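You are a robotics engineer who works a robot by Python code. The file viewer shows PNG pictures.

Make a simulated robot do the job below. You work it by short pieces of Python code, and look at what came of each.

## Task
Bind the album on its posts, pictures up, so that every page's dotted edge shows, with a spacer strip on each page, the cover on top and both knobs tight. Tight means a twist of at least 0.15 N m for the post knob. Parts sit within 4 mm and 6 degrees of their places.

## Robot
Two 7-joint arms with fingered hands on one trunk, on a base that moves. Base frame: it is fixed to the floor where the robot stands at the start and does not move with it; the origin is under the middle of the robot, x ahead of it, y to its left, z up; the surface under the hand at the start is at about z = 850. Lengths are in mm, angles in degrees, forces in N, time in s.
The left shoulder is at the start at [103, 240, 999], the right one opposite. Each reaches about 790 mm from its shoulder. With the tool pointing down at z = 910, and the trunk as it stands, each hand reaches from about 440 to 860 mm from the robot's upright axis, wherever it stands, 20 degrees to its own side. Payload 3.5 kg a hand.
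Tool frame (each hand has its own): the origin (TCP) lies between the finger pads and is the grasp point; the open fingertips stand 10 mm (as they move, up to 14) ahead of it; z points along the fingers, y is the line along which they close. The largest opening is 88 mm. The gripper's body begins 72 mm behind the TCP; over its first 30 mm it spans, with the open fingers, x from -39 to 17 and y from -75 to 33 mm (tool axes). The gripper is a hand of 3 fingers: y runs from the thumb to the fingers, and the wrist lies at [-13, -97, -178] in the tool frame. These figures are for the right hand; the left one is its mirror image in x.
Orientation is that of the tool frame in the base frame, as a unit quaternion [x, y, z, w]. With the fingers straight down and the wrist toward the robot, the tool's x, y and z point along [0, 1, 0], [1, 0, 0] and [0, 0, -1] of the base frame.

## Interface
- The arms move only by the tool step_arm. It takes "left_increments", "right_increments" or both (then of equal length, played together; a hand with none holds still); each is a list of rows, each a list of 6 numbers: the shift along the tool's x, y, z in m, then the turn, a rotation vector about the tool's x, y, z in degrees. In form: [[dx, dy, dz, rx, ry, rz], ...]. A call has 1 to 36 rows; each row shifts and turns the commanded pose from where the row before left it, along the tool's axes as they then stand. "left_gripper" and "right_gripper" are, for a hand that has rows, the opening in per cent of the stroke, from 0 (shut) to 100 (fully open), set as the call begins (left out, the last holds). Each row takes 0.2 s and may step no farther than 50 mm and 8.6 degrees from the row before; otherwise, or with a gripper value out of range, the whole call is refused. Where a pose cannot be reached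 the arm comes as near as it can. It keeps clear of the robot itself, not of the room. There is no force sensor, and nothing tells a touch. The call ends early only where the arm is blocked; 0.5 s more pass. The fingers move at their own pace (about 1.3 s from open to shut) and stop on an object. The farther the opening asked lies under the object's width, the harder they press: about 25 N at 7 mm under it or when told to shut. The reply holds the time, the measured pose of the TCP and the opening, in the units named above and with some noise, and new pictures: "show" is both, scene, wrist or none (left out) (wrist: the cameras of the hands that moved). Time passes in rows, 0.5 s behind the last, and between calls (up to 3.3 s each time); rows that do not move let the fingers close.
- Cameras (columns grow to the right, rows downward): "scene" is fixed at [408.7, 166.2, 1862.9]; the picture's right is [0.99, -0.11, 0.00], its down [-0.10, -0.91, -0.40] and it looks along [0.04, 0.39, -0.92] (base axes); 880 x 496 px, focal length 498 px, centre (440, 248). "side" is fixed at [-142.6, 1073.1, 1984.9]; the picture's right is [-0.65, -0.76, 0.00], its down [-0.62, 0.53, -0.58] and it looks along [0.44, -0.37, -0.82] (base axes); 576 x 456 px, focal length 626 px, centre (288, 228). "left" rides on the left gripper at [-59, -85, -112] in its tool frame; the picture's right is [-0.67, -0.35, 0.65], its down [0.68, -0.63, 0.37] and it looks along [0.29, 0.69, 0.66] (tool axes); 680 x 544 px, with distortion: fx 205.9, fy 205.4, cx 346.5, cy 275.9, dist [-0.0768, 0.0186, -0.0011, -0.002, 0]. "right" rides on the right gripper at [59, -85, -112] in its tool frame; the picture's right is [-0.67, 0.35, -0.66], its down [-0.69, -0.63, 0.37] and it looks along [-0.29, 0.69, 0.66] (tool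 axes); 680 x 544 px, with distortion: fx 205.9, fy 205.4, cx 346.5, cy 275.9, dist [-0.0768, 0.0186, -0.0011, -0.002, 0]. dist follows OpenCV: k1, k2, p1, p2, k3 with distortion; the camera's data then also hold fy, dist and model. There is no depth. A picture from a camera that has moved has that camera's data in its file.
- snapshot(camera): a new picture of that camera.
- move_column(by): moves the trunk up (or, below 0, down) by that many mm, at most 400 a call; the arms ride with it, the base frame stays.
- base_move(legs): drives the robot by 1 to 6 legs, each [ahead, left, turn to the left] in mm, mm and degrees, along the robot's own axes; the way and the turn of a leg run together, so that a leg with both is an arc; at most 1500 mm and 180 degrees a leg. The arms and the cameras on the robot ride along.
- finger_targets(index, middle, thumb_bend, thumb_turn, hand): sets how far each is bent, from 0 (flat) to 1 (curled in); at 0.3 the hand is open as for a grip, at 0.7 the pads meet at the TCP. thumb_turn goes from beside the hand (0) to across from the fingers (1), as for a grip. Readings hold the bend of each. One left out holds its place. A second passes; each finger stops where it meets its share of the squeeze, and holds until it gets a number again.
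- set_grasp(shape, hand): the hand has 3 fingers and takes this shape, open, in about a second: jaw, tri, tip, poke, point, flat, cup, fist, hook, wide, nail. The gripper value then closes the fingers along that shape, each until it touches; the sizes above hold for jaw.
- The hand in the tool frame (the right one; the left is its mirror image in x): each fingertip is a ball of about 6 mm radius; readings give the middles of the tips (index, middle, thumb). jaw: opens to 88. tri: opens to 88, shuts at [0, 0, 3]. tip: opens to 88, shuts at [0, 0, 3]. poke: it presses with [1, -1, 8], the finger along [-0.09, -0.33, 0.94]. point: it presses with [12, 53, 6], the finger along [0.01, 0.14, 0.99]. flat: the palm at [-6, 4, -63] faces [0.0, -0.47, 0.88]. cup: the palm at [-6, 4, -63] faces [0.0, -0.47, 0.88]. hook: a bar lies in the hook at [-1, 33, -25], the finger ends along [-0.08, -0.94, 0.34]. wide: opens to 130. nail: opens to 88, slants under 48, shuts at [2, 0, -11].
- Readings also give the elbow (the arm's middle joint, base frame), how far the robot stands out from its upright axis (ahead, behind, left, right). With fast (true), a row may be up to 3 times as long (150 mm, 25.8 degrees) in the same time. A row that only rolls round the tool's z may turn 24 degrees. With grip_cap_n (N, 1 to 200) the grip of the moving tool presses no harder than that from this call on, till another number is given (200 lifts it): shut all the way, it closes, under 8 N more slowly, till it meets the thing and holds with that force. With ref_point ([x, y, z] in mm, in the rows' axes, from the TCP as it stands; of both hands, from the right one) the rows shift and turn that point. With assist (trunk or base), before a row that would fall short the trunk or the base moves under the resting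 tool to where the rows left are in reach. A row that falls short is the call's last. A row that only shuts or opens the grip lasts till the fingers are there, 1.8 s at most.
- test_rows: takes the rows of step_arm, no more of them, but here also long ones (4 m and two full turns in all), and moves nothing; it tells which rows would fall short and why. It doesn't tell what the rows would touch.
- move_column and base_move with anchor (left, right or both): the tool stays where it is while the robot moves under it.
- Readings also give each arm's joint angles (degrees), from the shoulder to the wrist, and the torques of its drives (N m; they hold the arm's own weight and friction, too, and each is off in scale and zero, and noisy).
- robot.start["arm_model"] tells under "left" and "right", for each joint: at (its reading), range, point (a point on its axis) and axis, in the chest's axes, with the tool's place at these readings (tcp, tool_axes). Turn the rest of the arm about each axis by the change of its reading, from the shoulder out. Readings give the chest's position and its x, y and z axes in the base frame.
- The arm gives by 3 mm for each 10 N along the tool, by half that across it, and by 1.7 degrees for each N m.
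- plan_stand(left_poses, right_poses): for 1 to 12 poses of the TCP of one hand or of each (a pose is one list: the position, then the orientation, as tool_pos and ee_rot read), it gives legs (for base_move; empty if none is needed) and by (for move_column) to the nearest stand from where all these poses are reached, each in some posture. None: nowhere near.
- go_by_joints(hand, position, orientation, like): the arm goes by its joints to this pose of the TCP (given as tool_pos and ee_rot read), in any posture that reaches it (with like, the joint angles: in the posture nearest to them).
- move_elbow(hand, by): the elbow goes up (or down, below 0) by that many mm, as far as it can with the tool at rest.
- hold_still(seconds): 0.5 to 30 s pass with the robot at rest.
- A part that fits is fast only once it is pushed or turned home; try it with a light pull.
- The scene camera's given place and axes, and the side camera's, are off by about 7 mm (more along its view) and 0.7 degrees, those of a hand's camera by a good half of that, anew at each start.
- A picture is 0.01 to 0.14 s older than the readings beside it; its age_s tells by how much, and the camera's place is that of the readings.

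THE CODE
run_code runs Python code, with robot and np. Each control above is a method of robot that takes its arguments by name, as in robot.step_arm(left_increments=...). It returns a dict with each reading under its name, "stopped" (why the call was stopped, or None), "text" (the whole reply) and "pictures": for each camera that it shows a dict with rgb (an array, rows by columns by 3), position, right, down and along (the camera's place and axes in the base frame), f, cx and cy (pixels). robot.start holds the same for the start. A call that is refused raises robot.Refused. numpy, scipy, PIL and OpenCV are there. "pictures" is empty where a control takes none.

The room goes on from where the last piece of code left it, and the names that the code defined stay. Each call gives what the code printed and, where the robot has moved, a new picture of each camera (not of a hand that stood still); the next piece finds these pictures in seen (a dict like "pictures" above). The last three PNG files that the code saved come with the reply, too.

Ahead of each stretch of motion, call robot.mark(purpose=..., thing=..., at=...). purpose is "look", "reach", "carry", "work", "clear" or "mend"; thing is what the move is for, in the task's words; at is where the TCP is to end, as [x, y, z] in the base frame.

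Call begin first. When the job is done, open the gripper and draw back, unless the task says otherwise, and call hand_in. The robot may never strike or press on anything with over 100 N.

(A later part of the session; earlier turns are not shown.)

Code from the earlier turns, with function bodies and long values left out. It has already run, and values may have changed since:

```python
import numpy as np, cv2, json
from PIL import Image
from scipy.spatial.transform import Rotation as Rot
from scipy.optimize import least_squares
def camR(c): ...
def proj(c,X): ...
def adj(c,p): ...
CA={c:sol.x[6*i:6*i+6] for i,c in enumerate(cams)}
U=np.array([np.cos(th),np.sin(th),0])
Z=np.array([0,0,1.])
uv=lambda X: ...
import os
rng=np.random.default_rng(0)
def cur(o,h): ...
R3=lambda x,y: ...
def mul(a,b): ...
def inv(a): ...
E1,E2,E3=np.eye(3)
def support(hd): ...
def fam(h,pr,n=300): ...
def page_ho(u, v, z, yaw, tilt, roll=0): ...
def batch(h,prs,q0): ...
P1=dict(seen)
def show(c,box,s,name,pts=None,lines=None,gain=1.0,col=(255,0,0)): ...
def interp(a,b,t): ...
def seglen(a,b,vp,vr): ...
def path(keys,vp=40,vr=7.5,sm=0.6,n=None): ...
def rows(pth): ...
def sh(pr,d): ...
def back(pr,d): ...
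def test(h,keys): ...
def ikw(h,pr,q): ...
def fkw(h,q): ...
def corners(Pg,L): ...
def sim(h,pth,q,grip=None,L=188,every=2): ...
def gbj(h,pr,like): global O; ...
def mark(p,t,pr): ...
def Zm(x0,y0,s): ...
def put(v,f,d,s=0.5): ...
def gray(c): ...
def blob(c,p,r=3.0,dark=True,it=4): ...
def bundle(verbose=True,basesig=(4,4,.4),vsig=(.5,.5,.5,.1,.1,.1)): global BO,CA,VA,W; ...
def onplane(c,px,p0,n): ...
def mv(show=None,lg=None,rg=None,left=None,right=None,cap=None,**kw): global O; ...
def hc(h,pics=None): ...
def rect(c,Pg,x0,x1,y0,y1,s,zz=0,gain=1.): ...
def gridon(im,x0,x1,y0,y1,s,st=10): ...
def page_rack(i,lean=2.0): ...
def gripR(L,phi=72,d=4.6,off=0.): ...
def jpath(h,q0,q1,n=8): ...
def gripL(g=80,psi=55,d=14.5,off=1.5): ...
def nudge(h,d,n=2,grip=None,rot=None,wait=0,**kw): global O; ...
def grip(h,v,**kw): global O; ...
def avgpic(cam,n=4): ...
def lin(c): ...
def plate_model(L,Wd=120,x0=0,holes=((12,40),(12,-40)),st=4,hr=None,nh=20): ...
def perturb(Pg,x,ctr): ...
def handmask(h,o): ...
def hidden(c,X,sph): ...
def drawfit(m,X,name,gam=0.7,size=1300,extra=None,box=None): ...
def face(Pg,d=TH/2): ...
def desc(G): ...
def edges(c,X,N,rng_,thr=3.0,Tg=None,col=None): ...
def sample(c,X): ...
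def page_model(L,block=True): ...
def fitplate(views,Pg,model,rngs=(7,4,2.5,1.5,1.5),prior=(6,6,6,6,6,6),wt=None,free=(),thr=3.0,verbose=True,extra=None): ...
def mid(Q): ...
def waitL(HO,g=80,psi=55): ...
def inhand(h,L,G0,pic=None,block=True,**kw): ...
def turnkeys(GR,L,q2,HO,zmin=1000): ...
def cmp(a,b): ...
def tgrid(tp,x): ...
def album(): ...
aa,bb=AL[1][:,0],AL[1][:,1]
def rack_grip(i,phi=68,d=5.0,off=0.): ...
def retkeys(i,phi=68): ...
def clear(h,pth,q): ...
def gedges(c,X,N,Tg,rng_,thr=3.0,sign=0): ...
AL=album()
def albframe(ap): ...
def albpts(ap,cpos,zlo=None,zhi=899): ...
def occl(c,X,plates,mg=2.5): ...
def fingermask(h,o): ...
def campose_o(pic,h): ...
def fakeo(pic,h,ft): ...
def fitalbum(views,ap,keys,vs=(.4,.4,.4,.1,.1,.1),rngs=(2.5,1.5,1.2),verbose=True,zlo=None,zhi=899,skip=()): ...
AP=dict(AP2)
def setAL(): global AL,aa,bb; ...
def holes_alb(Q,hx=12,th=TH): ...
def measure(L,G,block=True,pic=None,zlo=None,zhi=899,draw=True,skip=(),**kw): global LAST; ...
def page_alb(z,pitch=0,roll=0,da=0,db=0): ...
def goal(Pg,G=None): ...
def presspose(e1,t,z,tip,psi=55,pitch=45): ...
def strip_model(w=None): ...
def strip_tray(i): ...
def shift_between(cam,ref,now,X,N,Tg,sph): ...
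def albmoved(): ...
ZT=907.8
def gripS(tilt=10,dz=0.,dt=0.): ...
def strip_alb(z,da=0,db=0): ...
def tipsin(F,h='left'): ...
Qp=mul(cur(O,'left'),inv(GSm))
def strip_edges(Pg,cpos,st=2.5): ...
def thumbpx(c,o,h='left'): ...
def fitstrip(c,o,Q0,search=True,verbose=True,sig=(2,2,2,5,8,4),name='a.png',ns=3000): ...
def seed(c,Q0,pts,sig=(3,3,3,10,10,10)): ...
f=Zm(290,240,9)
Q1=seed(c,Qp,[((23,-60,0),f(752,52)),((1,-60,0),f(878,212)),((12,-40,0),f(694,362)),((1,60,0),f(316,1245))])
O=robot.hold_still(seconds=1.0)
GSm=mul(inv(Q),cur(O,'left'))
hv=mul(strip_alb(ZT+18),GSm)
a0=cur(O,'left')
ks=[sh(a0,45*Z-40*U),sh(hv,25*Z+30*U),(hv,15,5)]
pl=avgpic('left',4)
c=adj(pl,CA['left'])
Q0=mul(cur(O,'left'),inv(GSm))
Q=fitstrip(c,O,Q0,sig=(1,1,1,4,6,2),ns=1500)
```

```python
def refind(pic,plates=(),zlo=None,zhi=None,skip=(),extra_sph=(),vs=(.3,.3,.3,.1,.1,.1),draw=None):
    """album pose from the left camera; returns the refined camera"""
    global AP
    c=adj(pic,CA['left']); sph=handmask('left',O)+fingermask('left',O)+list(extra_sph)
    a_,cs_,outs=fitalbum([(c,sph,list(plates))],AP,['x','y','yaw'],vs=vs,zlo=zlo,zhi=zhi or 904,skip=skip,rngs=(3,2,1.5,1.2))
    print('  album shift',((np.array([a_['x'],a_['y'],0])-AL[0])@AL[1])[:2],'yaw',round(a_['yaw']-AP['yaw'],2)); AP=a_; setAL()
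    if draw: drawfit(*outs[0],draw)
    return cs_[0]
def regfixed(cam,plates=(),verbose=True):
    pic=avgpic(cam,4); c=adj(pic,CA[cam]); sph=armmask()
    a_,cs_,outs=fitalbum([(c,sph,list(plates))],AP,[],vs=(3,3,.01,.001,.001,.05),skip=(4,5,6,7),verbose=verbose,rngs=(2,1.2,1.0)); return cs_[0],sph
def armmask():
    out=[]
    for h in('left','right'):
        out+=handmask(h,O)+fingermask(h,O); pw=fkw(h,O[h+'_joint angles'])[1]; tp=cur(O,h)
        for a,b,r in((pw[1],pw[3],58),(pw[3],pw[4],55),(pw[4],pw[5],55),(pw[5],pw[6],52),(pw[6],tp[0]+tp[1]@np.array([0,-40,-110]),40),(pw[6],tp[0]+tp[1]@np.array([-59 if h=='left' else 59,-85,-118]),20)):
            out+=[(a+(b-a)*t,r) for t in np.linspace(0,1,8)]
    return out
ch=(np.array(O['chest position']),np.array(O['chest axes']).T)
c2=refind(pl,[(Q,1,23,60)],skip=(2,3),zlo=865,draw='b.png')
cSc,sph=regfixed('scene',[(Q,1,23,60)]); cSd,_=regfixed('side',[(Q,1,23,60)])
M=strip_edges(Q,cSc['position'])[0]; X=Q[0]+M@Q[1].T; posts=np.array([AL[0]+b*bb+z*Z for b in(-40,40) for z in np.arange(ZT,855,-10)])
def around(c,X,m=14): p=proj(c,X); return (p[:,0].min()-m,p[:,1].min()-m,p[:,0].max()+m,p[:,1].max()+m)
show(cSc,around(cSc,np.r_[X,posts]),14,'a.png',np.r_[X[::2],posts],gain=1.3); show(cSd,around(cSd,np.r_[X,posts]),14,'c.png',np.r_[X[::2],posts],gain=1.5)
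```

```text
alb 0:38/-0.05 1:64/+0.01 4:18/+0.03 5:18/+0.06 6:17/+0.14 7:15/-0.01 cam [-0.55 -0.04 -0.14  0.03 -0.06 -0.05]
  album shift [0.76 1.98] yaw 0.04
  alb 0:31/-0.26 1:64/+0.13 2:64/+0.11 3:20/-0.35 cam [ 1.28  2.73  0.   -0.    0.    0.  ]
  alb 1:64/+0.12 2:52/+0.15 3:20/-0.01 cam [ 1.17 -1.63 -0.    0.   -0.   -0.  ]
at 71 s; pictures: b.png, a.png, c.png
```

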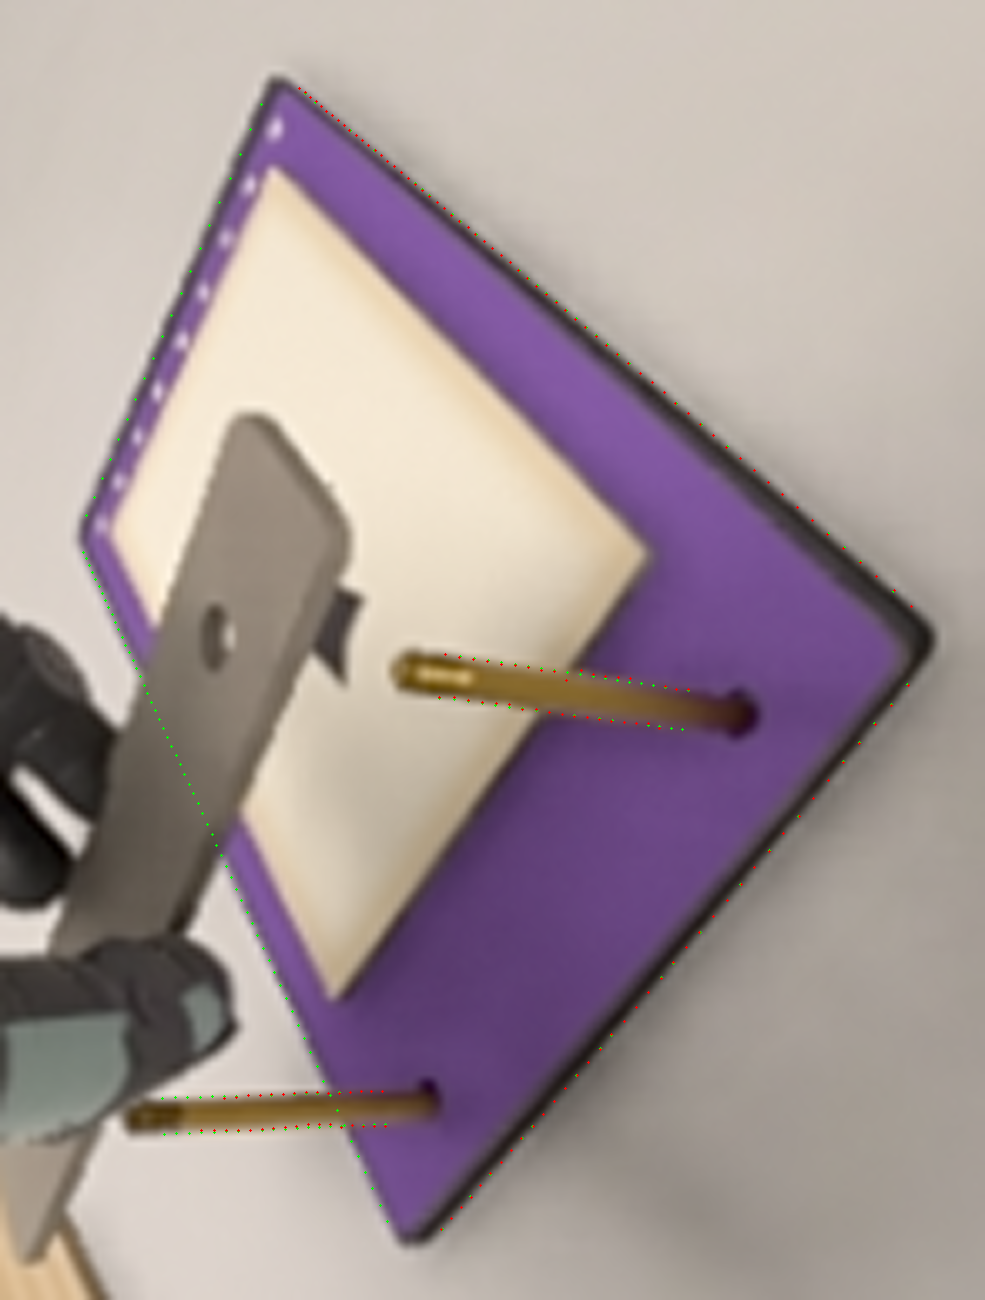

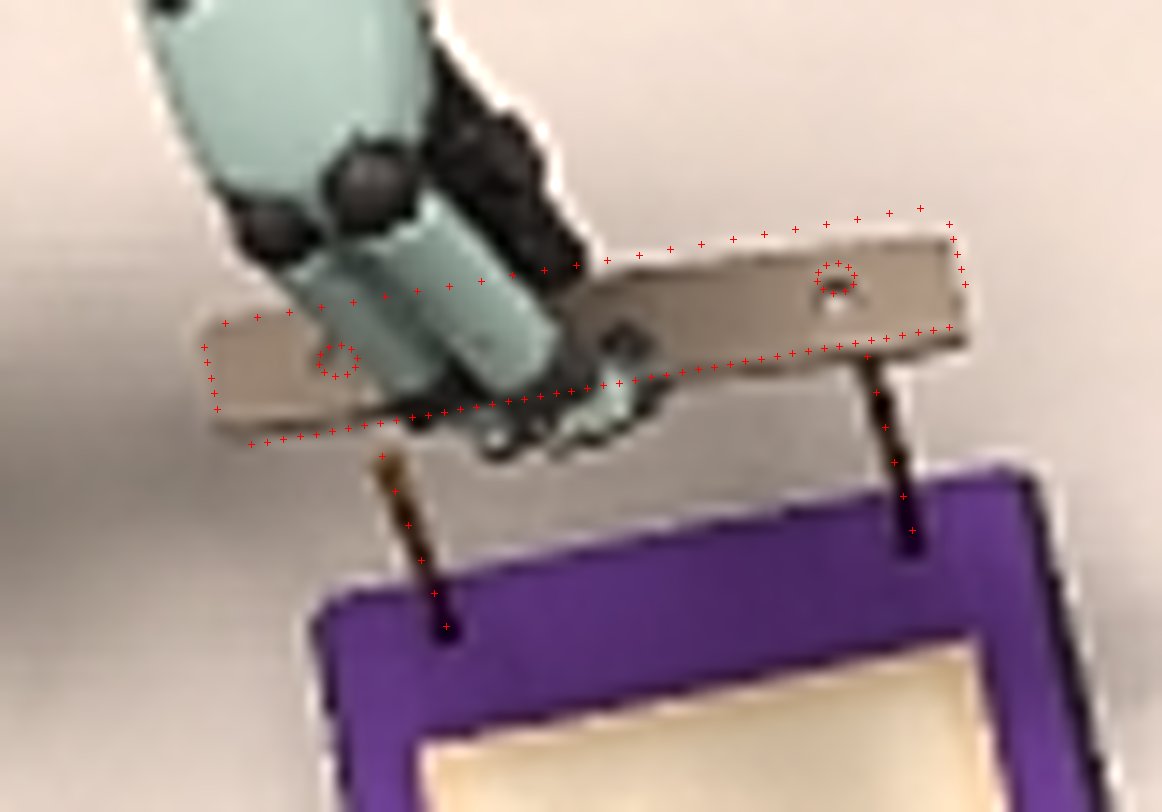

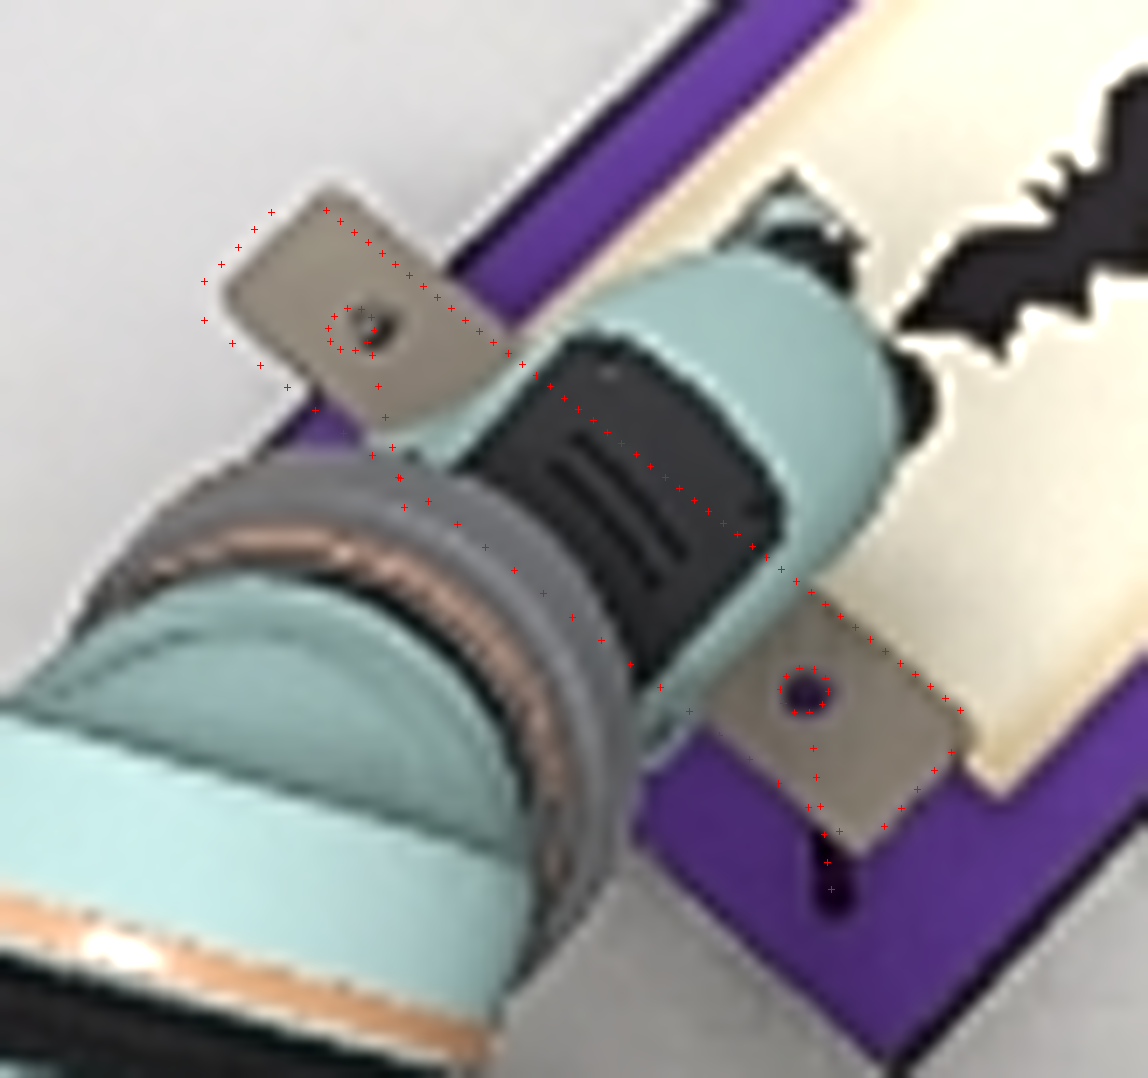

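```python
from scipy.optimize import minimize
def fitstripN(views,Q0,sig=(2,2,2,4,5,3),ns=1500,verbose=True,draw=True,search=True):
    """views: (camera, spheres, weight)"""
    ctr=np.array([12,0,-1.5]); sig=np.array(sig,float); Vs=[]
    for c,sph,w in views:
        M,N,tag=strip_edges(Q0,c['position'])
        if 'dist' not in c:      # far cameras: only the outline and the holes
            keep=~np.isin(tag,[t-6 for t in np.unique(tag) if t>=6]); M,N,tag=M[keep],N[keep],tag[keep]
        G=np.log(lin(c)+12); B_=cv2.GaussianBlur(G,(0,0),0.6)
        Vs.append(dict(c=c,sph=sph,w=w,M=M,N=N,tag=tag,Tg=np.cross(E3,N),gx=cv2.Sobel(B_,cv2.CV_32F,1,0)/8,gy=cv2.Sobel(B_,cv2.CV_32F,0,1)/8,vis=~hidden(c,Q0[0]+M@Q0[1].T,sph)))
    def score(x):
        Q=perturb(Q0,x,ctr); s_=-0.5*((x/sig)**2).sum()
        for v in Vs:
            c=v['c'];X=Q[0]+v['M']@Q[1].T; p=proj(c,X); t=proj(c,X+.3*v['Tg']@Q[1].T)-p; t/=np.linalg.norm(t,axis=1)[:,None]; pf=p.astype(np.float32)
            a=cv2.remap(v['gx'],pf[None,:,0],pf[None,:,1],cv2.INTER_LINEAR)[0];b=cv2.remap(v['gy'],pf[None,:,0],pf[None,:,1],cv2.INTER_LINEAR)[0]
            s=np.clip(np.linalg.norm(-a*t[:,1:]+b*t[:,:1],axis=1)-1.5*np.linalg.norm(a*t[:,:1]+b*t[:,1:],axis=1),0,None); s_+=(s/(s+(0.06 if 'dist' in c else .2))*v['vis']).sum()
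        return s_
    x=np.zeros(6)
    if search:
        xs=np.r_[np.zeros((1,6)),rng.normal(size=(ns,6))*sig*0.7]; sc_=np.array([score(x) for x in xs]); top=[]
        for j in np.argsort(-sc_)[:8]:
            r=minimize(lambda y:-score(y*sig),xs[j]/sig,method='Nelder-Mead',options=dict(initial_simplex=xs[j]/sig+np.r_[np.zeros((1,6)),np.eye(6)*.25],maxfev=500,xatol=.01,fatol=.02)); top.append((r.fun,r.x*sig))
        top.sort(key=lambda a:a[0]); x=top[0][1]
        if verbose: print('  search',[round(-float(t[0]),1) for t in top[:5]],x)
    for r_ in (1.2,1.0,0.9):
        Q=perturb(Q0,x,ctr)
        for v in Vs:
            X=Q[0]+v['M']@Q[1].T; v['e'],v['n'],ok=gedges(v['c'],X,v['N']@Q[1].T,v['Tg']@Q[1].T,r_,1.2 if 'dist' in v['c'] else 4,0); v['ok']=ok&~hidden(v['c'],X,v['sph'])
        def rs(y):
            Q=perturb(Q0,y[:6],ctr); out=[y[:6]/sig]
            for j,v in enumerate(Vs):
                b=y[6+2*j:8+2*j]; hole=(v['tag']==4)|(v['tag']==5)
                out+=[((((proj(v['c'],Q[0]+v['M']@Q[1].T)-v['e'])*v['n']).sum(1)+np.where(hole,b[1],b[0]))*v['w'])[v['ok']]/.3,b/.15]
            return np.concatenate(out)
        so=least_squares(rs,np.r_[x,np.zeros(2*len(Vs))],loss='cauchy',f_scale=1.5); x=so.x[:6]
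    Q=perturb(Q0,x,ctr); ims=[]
    for v in Vs:
        X=Q[0]+v['M']@Q[1].T; r=((proj(v['c'],X)-v['e'])*v['n']).sum(1); ok,tag=v['ok'],v['tag']
        if verbose: print('  strip',' '.join(f'{t}:{(ok&(tag==t)).sum()}/{np.median(r[ok&(tag==t)]):+.2f}' for t in np.unique(tag) if (ok&(tag==t)).any()))
        if draw:
            drawfit((v['c'],v['e'],v['n'],ok),X,'t.png',gam=0.6,size=800); im=np.array(Image.open('t.png')); ims.append(np.pad(im,((0,802-im.shape[0]),(0,4),(0,0))))
    if draw: os.remove('t.png'); Image.fromarray(np.concatenate(ims,1)).save('a.png')
    return Q
def thinarm():
    tp=cur(O,'left'); out=thumbpx(None,O); y0=O['left_fingertips'][0][1]
    for x in (-5,9):
        ch_=[((x,y0,3),7),((x*1.1,y0*.6+17,-10),7.5),((x*1.3,y0*.35+25,-29),8.5),((x*1.4,23,-68),10)]
        for (a,ra),(b,rb) in zip(ch_[:-1],ch_[1:]): out+=[(tp[0]+tp[1]@(np.array(a)+(np.array(b)-np.array(a))*t),ra+(rb-ra)*t) for t in np.linspace(0,1,6)]
    out+=[(tp[0]+tp[1]@np.array([x,23-55*t,-70-45*t]),15) for x in(-6,4,14,24) for t in np.linspace(0,1,6)]
    pw=fkw('left',O['left_joint angles'])[1]
    for a,b,r in((pw[3],pw[4],48),(pw[4],pw[5],48),(pw[5],pw[6],45),(pw[6],tp[0]+tp[1]@np.array([12,-50,-117]),38)): out+=[(a+(b-a)*t,r) for t in np.linspace(0,1,8)]
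    return out
ta=thinarm()
Q2=fitstripN([(c2,thumbpx(c2,O),1),(cSc,ta,1),(cSd,ta,1)],Q); print(cmp(Q,Q2),holes_alb(Q2))
```

```text
search [167.2, 166.9, 166.5, 166.3, 166.2] [ 1.41 -0.71 -0.59 -2.    1.54 -2.34]
  strip 1:10/-0.15 2:26/+0.04 3:27/+0.09 5:20/-0.06 7:10/+0.23 8:26/+0.23
  strip 0:10/+0.00 1:9/+0.15 2:26/-0.05 4:20/-0.64 5:8/+0.21 9:29/-0.20
  strip 0:10/+0.29 3:17/+0.12 4:20/+0.10 5:16/+0.05 7:10/+0.25 8:15/-0.03
(array([ 1.57, -0.16, -0.55]), array([-1.83, -0.48, -2.25])) (array([[ -1.39,  -2.36, 930.31],
       [ -0.24,  -2.99, 920.36]]), np.float64(1.9079080423669261), np.float64(7.139686873491207))
at 71 s; pictures: none, as the robot has not moved
```

View /workdir/runs/start0/a.png

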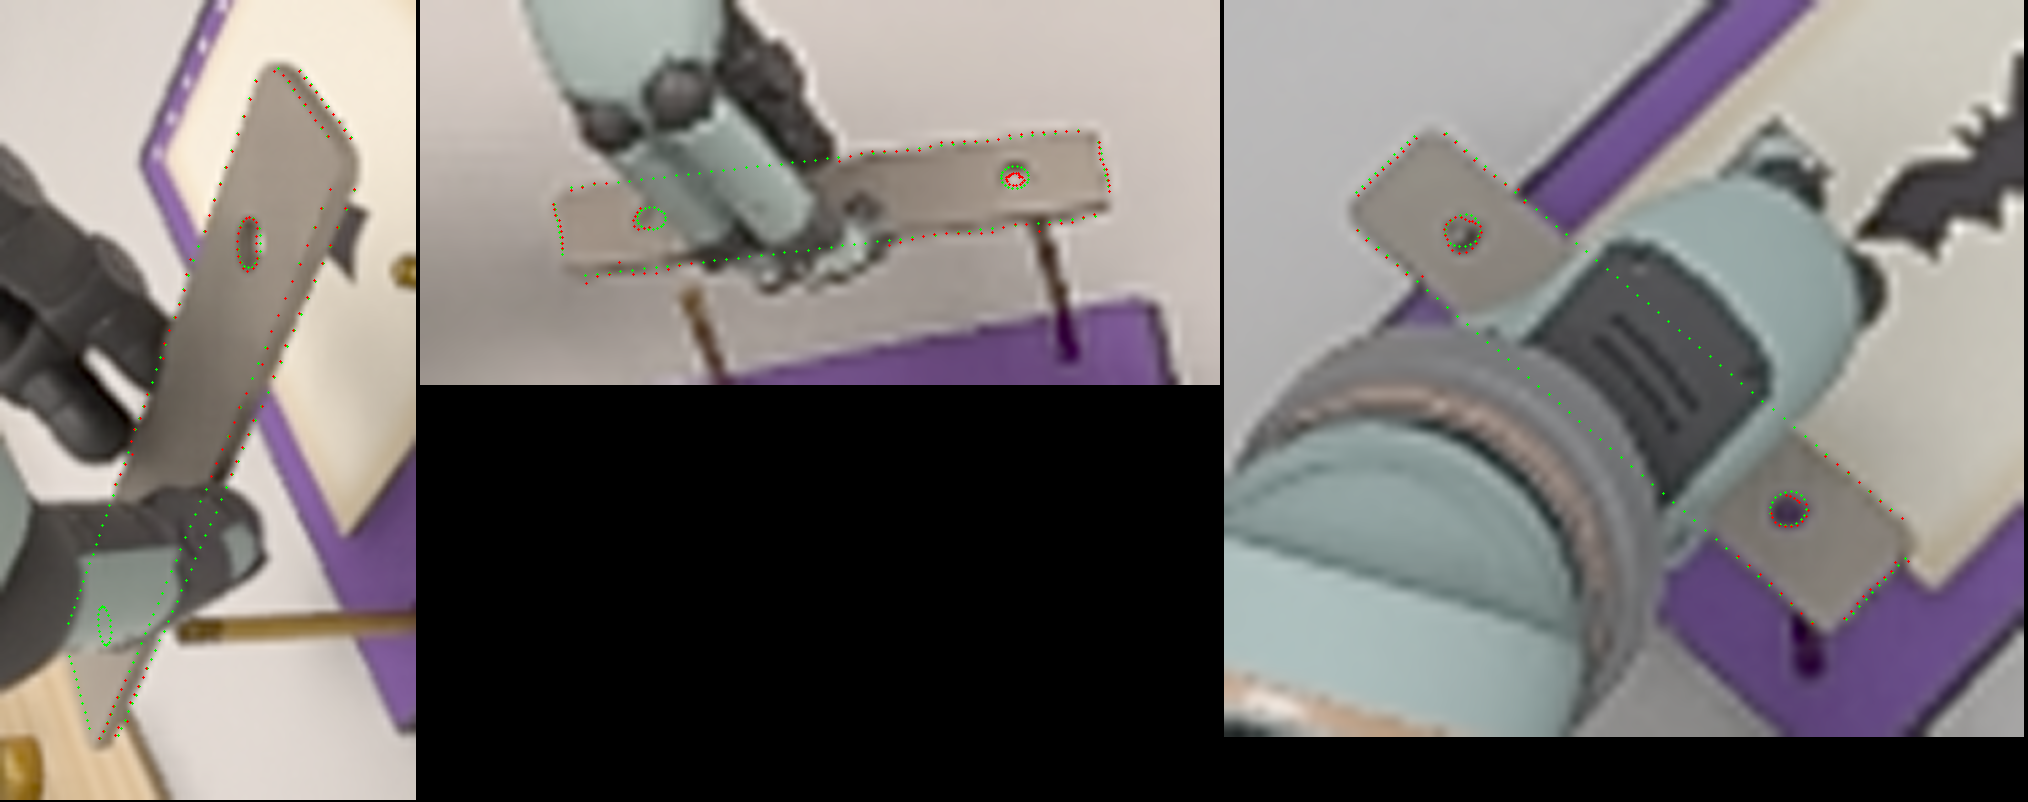

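```python
import inspect
def smeasure(Q0=None,plates=(),search=True,sig=(2,2,2,4,5,3),zlo=None,draw=True,verbose=False):
    global LAST
    tp=cur(O,'left'); pic=avgpic('left',4); c=adj(pic,CA['left'])
    if Q0 is None: Q0=mul(mul(mul(LAST['tp'],inv(LAST['rd'])),tp),inv(LAST['G']))
    pl_=[(Q0,-2,26,62)]+list(plates)
    c2=refind(pic,pl_,zlo=zlo); D=mul((c2['position'],camR(c2)),inv((c['position'],camR(c))))
    vs=[(c2,[(mul(D,(p,np.eye(3)))[0],r) for p,r in thumbpx(None,O)],1.)]
    for cam in('scene','side'):
        cf,_=regfixed(cam,pl_,verbose=verbose); vs.append((cf,thinarm(),1.))
    Q=fitstripN(vs,Q0,sig=sig,search=search,draw=draw); h,pi,ro=holes_alb(Q); tv=mul(D,tp); G=mul(inv(Q),tv)
    print(' near',h[0],' far',h[1],f'pitch {pi:.1f} roll {ro:.1f}'); print(' ',desc(G))
    LAST=dict(Q=Q,c=c2,h=h,G=G,tp=tv,rd=tp,pic=pic,views=vs); return G
c=adj(pl,CA['left']); D=mul((c2['position'],camR(c2)),inv((c['position'],camR(c)))); tv=mul(D,cur(O,'left'))
LAST=dict(Q=Q2,c=c2,G=mul(inv(Q2),tv),tp=tv,rd=cur(O,'left'))
print(holes_alb(Q2),desc(LAST['G']),cmp(cur(O,'left'),tv))
g=goal(strip_alb(ZT+3.5)); print(cmp(cur(O,'left'),g)); test('left',[g,sh(g,-45*Z)])
print(O['left_fingertips'],O['left_bend'],O['left_joint angles'])
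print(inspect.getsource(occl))
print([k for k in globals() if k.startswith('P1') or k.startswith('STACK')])
```

```text
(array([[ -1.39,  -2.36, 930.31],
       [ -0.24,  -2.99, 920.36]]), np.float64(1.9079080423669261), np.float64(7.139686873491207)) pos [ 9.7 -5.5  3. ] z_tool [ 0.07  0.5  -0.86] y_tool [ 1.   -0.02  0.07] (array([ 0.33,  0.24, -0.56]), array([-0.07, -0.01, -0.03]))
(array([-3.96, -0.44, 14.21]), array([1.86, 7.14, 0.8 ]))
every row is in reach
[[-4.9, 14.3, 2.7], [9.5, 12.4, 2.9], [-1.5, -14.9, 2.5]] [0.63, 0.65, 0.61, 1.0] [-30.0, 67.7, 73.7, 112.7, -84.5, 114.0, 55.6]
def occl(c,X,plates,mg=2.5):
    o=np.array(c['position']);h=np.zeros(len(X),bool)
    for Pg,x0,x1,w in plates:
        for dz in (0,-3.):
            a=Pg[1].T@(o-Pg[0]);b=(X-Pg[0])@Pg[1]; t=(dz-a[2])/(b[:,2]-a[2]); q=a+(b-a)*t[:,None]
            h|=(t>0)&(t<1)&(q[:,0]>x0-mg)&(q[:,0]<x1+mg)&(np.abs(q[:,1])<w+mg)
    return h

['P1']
at 71 s; pictures: scene, side
```

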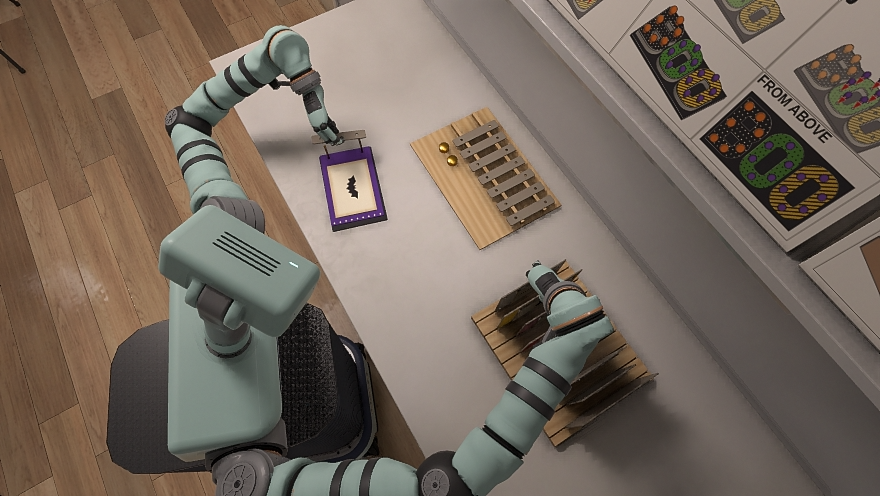

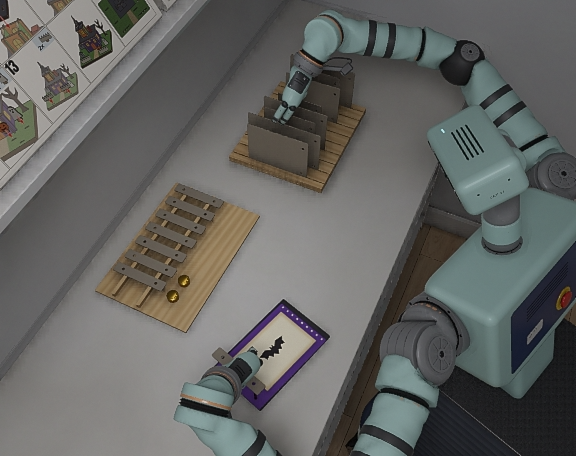

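```python
mark('carry','spacer strip',g)
mv(left=[(g,10,4)])
smeasure(plates=[(P1,0,190,60)] if False else ());
```

```text
t=71.7 left rows 4 err [ 0.96 -0.55 -0.  ] [-0.1  -0.21  0.28] open 17.5 q [-28.4, 62.2, 72.9, 117.2, -86.0, 108.9, 53.7]
  alb 0:38/-0.08 1:64/+0.04 2:36/+0.06 3:20/-0.11 4:17/+0.22 5:16/-0.04 6:12/+0.29 7:10/+0.03 cam [-0.02 -0.    0.01 -0.02  0.2   0.06]
  album shift [-1.94 -0.83] yaw 0.06
  search [152.2, 152.1, 152.0, 152.0, 151.9] [-1.1  -1.3  -0.28 -4.52  2.89 -2.24]
  strip 0:3/-0.76 1:10/-0.26 2:23/-0.23 3:27/-0.10 5:20/+0.01 7:10/+0.13 8:26/+0.04
  strip 0:10/-0.02 1:10/-0.05 2:21/+0.01 4:20/-0.13 9:25/-0.17
  strip 0:10/+0.20 3:18/+0.06 4:20/+0.05 7:10/+0.05 8:13/+0.05
 near [ -1.11   0.18 914.6 ]  far [  2.    -0.14 908.14] pitch -2.9 roll 4.6
  pos [11.  -4.2  1.4] z_tool [ 0.09  0.57 -0.82] y_tool [0.99 0.01 0.11]
at 72 s; pictures: scene, left, side, a.png
```

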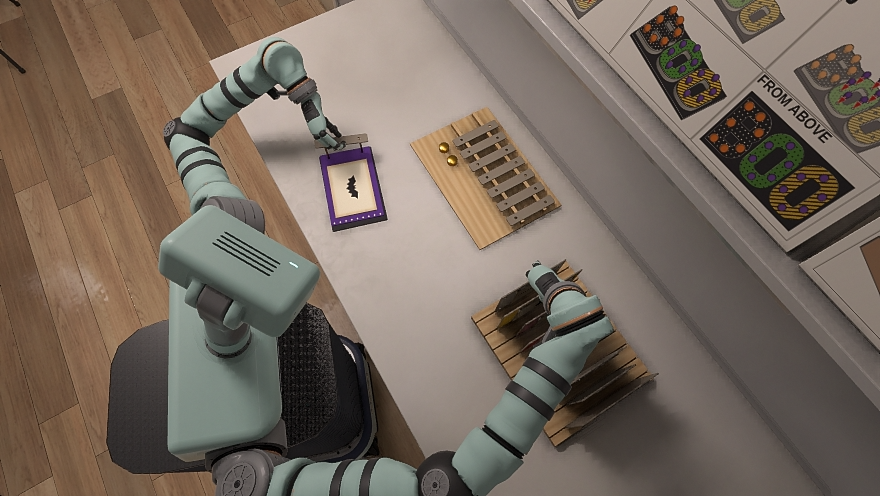

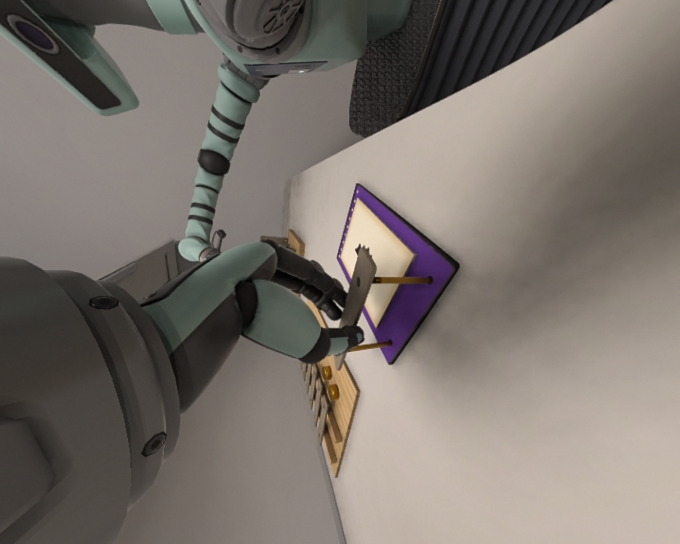

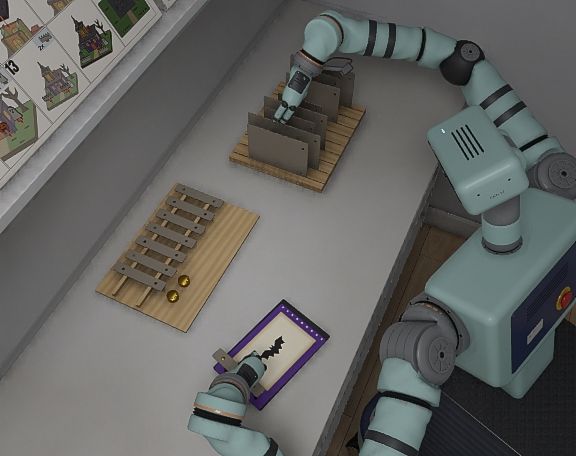

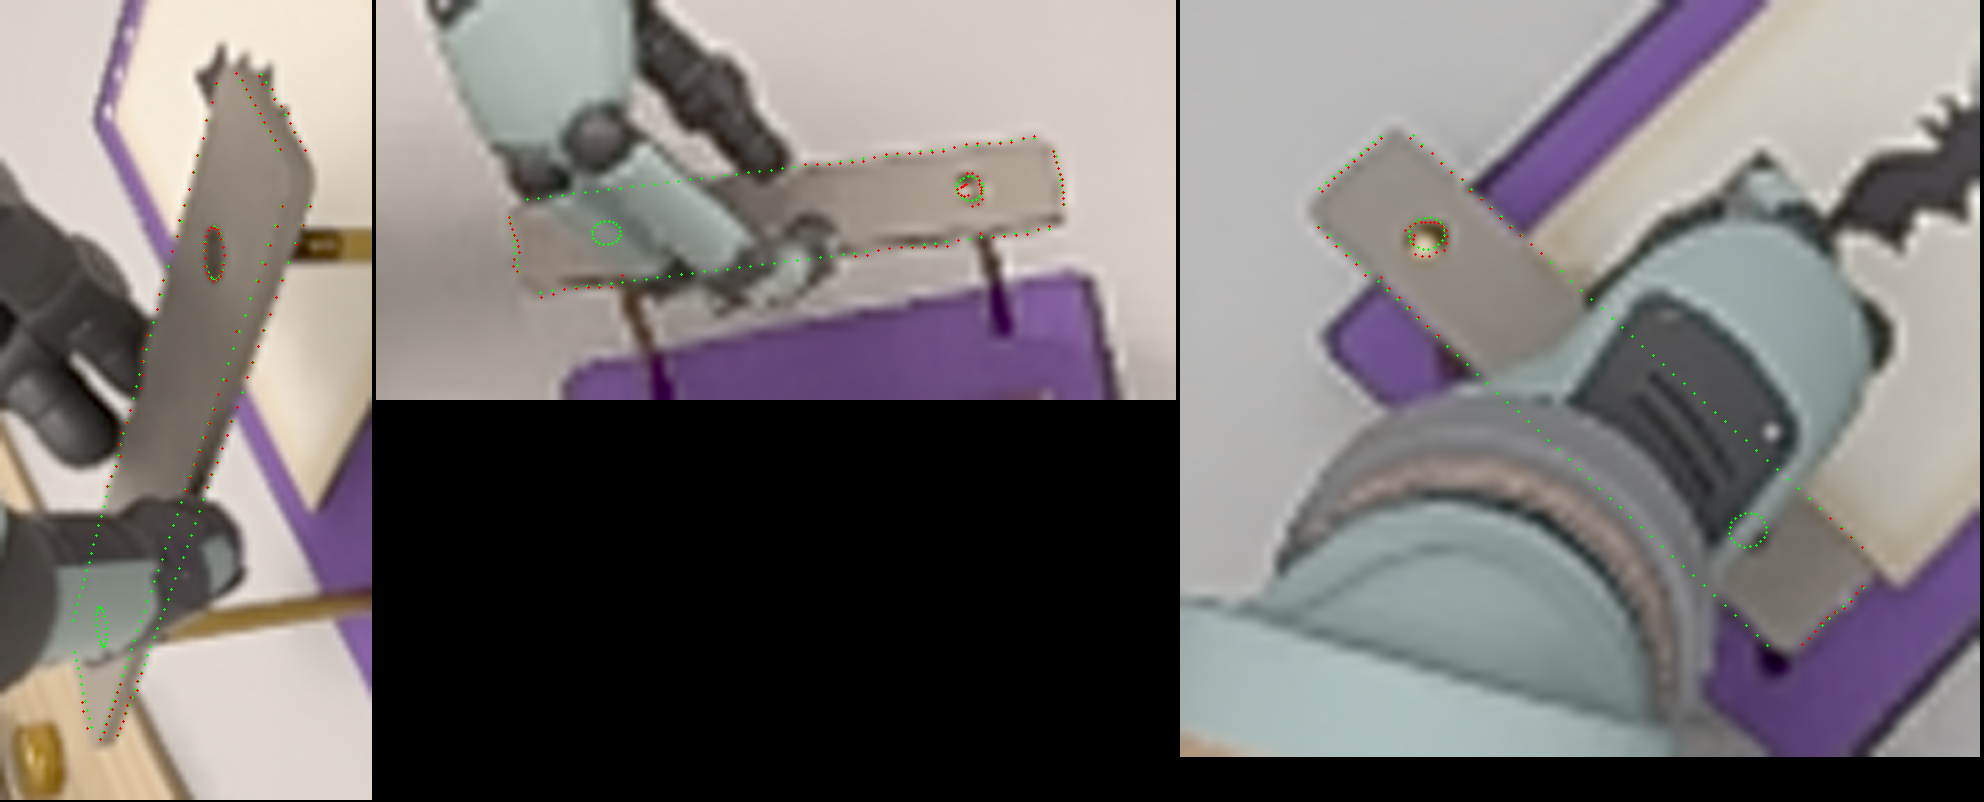

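```python
print(O['left_fingertips'],O['left_bend'],tipsin(mul(mul(LAST['rd'],inv(LAST['tp'])),LAST['Q'])))
def circ(p,r,R=np.eye(3),n=24): a=np.linspace(0,2*np.pi,n+1); return p+r*(np.cos(a)[:,None]*R[:,0]+np.sin(a)[:,None]*R[:,1])
def zoomposts(name='b.png',zb=860,gain=1.3,views=None,Q=None,half=(26,22,16)):
    ims=[];Q=Q or LAST['Q']
    for (c,_,_),hw in zip(views or LAST['views'],half):
        col=[]
        for b in(-40,40):
            p=AL[0]+b*bb; ctr=proj(c,np.array([p+(ZT-8)*Z]))[0]; x0,y0=np.round(ctr).astype(int)-hw
            ls=[circ(p+ZT*Z,2.45),circ(p+zb*Z,2.45),circ(Q[0]+Q[1]@np.array([12,b,0]),3.15,Q[1])]
            a=show(c,(x0,y0,x0+2*hw,y0+2*hw),330/(2*hw),None,gain=gain); b_=show(c,(x0,y0,x0+2*hw,y0+2*hw),330/(2*hw),None,gain=gain,lines=ls)
            col.append(np.concatenate([a,b_],1))
        ims.append(np.concatenate(col,0))
    Image.fromarray(np.concatenate(ims,1)).save(name)
zoomposts()
```

```text
[[-4.9, 14.3, 2.7], [9.5, 12.4, 2.9], [-0.2, -14.9, 2.4]] [0.63, 0.64, 0.61, 1.0] [[25.7, -6.6, -1.9], [22.9, 5.4, 5.8], [-3.6, -3.1, -2.3]]
at 72 s; pictures: b.png
```

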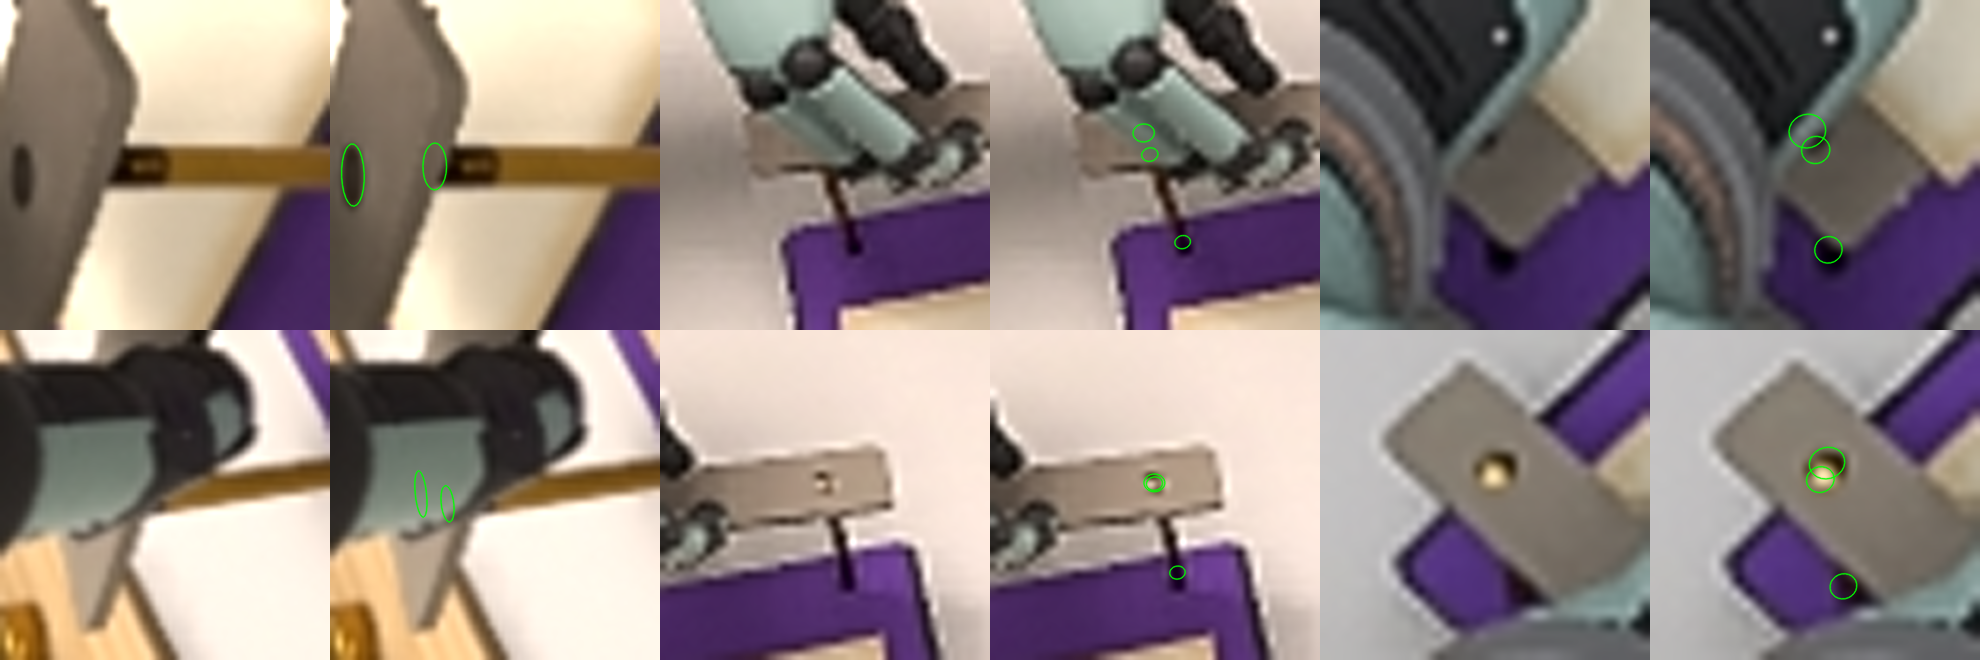

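```python
def strip_pose(z,roll=0,pitch=0,da=0,db=0,yaw=0):
    p,R=page_alb(z,pitch,roll,da,db); c_=AL[0]+da*aa+db*bb+z*Z; Ry=Rot.from_euler('z',yaw,degrees=True).as_matrix(); R=Ry@R
    return c_-12*R[:,0]+3*R[:,2],R
g=goal(strip_pose(ZT+2.2,roll=-1.0,pitch=-1.5,da=0.1,yaw=-0.3))
mv(left=[(g,10,5)],cap=4)
smeasure(); zoomposts()
```

```text
t=72.7 left rows 3 err [-1.18  1.16  0.39] [-0.14  0.13 -0.1 ] open 18.0 q [-26.5, 57.0, 73.2, 119.4, -85.5, 105.6, 53.3]
  alb 0:38/-0.06 1:64/+0.03 2:34/+0.05 3:20/-0.11 4:16/+0.22 5:15/+0.13 6:12/+0.53 7:10/+0.13 cam [-0.14 -0.   -0.06 -0.02  0.2   0.07]
  album shift [0.51 1.55] yaw -0.08
  search [144.9, 144.6, 144.1, 142.8, 142.5] [ 0.96  2.96 -0.11  3.81  0.69 -0.21]
  strip 0:3/-0.03 1:10/-0.29 2:23/-0.10 3:28/-0.02 5:20/-0.04 7:9/+0.09 8:26/+0.09
  strip 1:10/-0.06 2:24/+0.06 4:20/+0.15 6:10/-0.07 9:26/-0.12
  strip 0:10/+0.34 3:19/+0.18 4:18/-0.69 7:1/-0.02 8:22/-0.03
 near [  0.55   0.96 906.28]  far [ -0.34   0.54 914.48] pitch -0.1 roll -5.9
  pos [ 9.7 -7.5  2.3] z_tool [ 0.08  0.49 -0.86] y_tool [1.   0.   0.09]
at 73 s; pictures: scene, left, side, b.png
```

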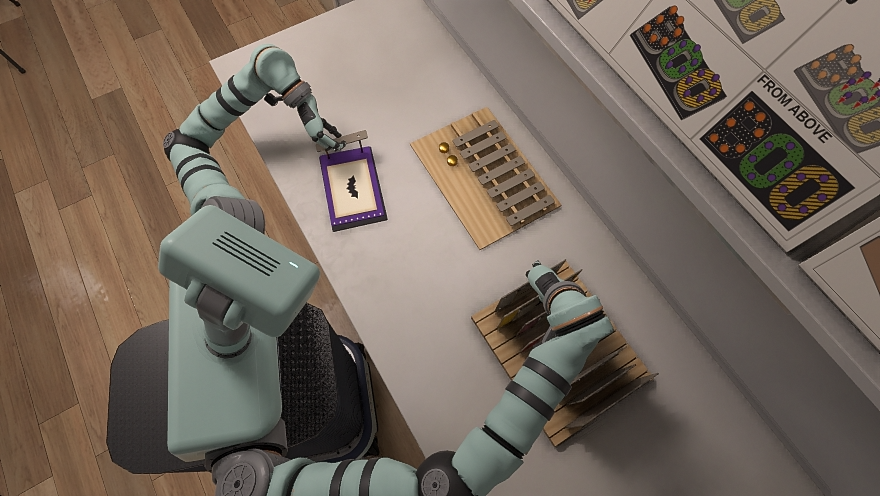

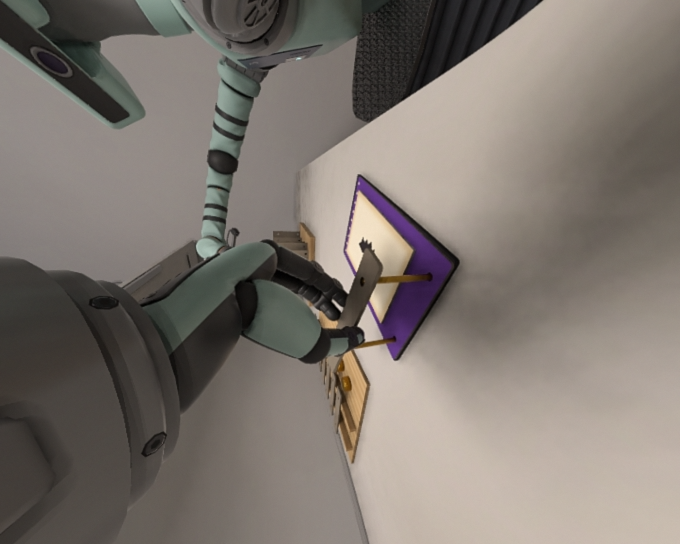

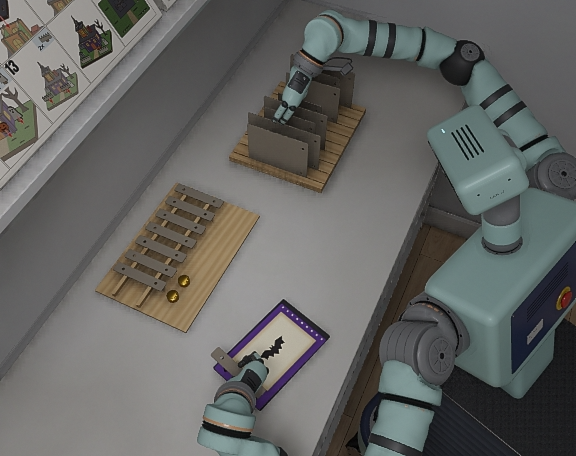

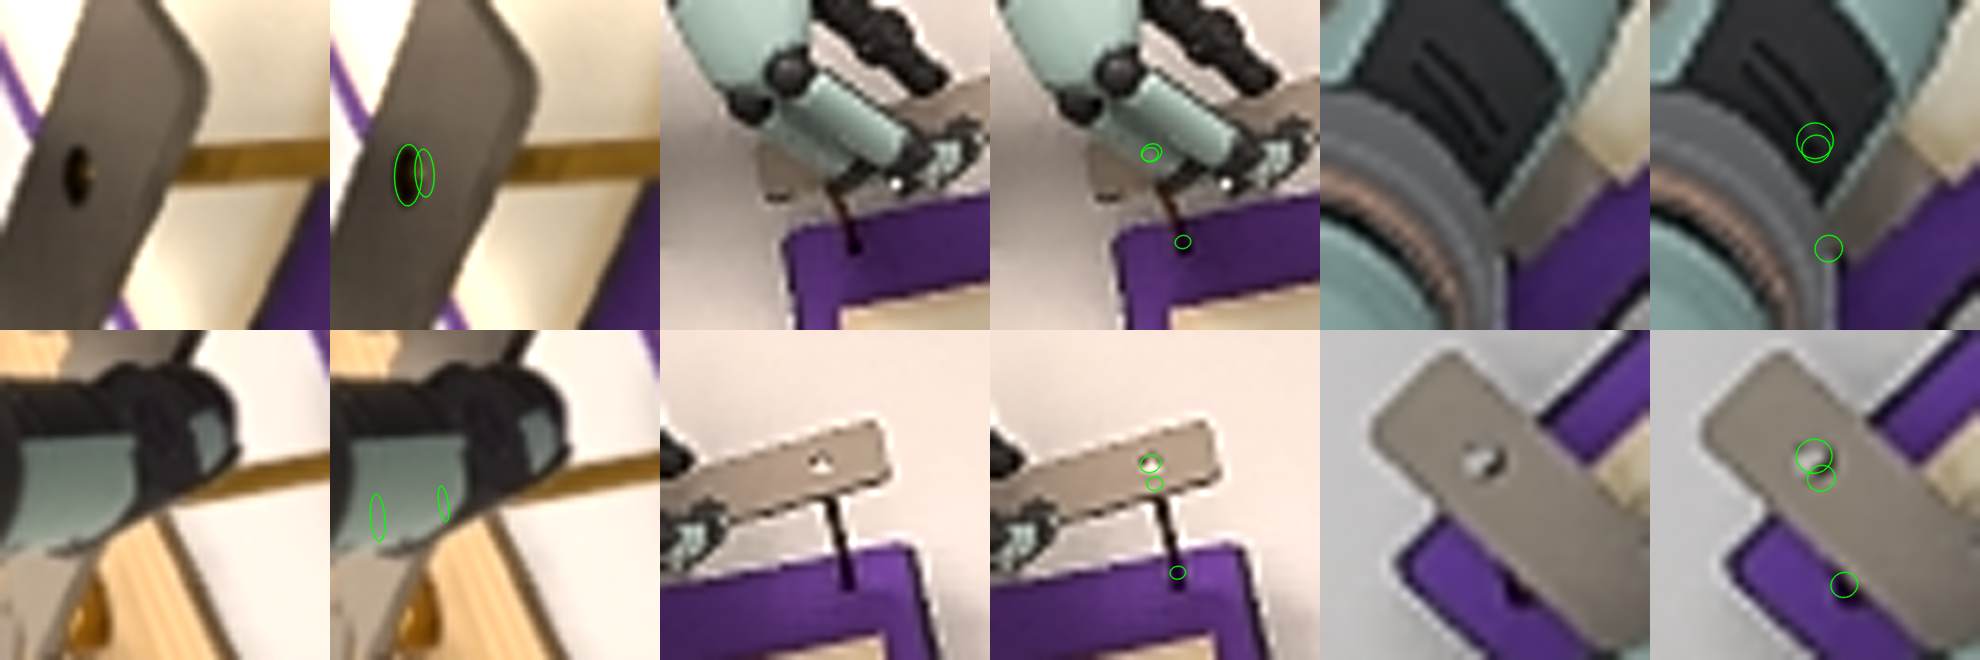

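```python
g1=goal(strip_pose(ZT-1.5,roll=-1.0,da=0.3,db=0.4,yaw=-0.2)); g2=goal(strip_pose(ZT-8,roll=0.5,da=0.3,db=0.3,yaw=-0.2))
mv(left=[(g1,4,3),(g2,5,3)])
smeasure(); zoomposts()
```

```text
t=74.0 left rows 5 err [ 0.59  0.7  -0.48] [ 0.54  0.09 -0.13] open 17.7 q [-28.3, 60.5, 71.0, 117.6, -86.2, 107.3, 54.6]
  alb 0:38/-0.06 1:64/+0.03 2:29/+0.02 3:20/-0.12 4:10/+0.34 5:9/+0.03 6:4/+0.46 7:2/-0.03 cam [-0.04  0.   -0.01 -0.03  0.15  0.1 ]
  album shift [-0.26 -0.48] yaw -0.05
  search [154.2, 154.1, 154.0, 153.9, 153.8] [ 0.25 -1.21 -0.72 -2.01  0.57  0.21]
  strip 0:3/-0.49 1:10/-0.13 2:22/-0.04 3:30/+0.10 5:18/+0.25 7:10/+0.25 8:27/+0.15
  strip 0:10/+0.06 1:9/-0.14 2:24/-0.03 4:19/+0.16 9:28/-0.09
  strip 0:10/+0.26 3:19/+0.06 4:20/+0.15 7:10/+0.24 8:15/+0.19
 near [ -0.18  -0.31 900.52]  far [ -0.12  -0.38 897.15] pitch -0.5 roll 2.4
  pos [ 9.5 -6.2  2.6] z_tool [ 0.08  0.53 -0.85] y_tool [1.   0.   0.09]
at 74 s; pictures: scene, left, side, b.png
```

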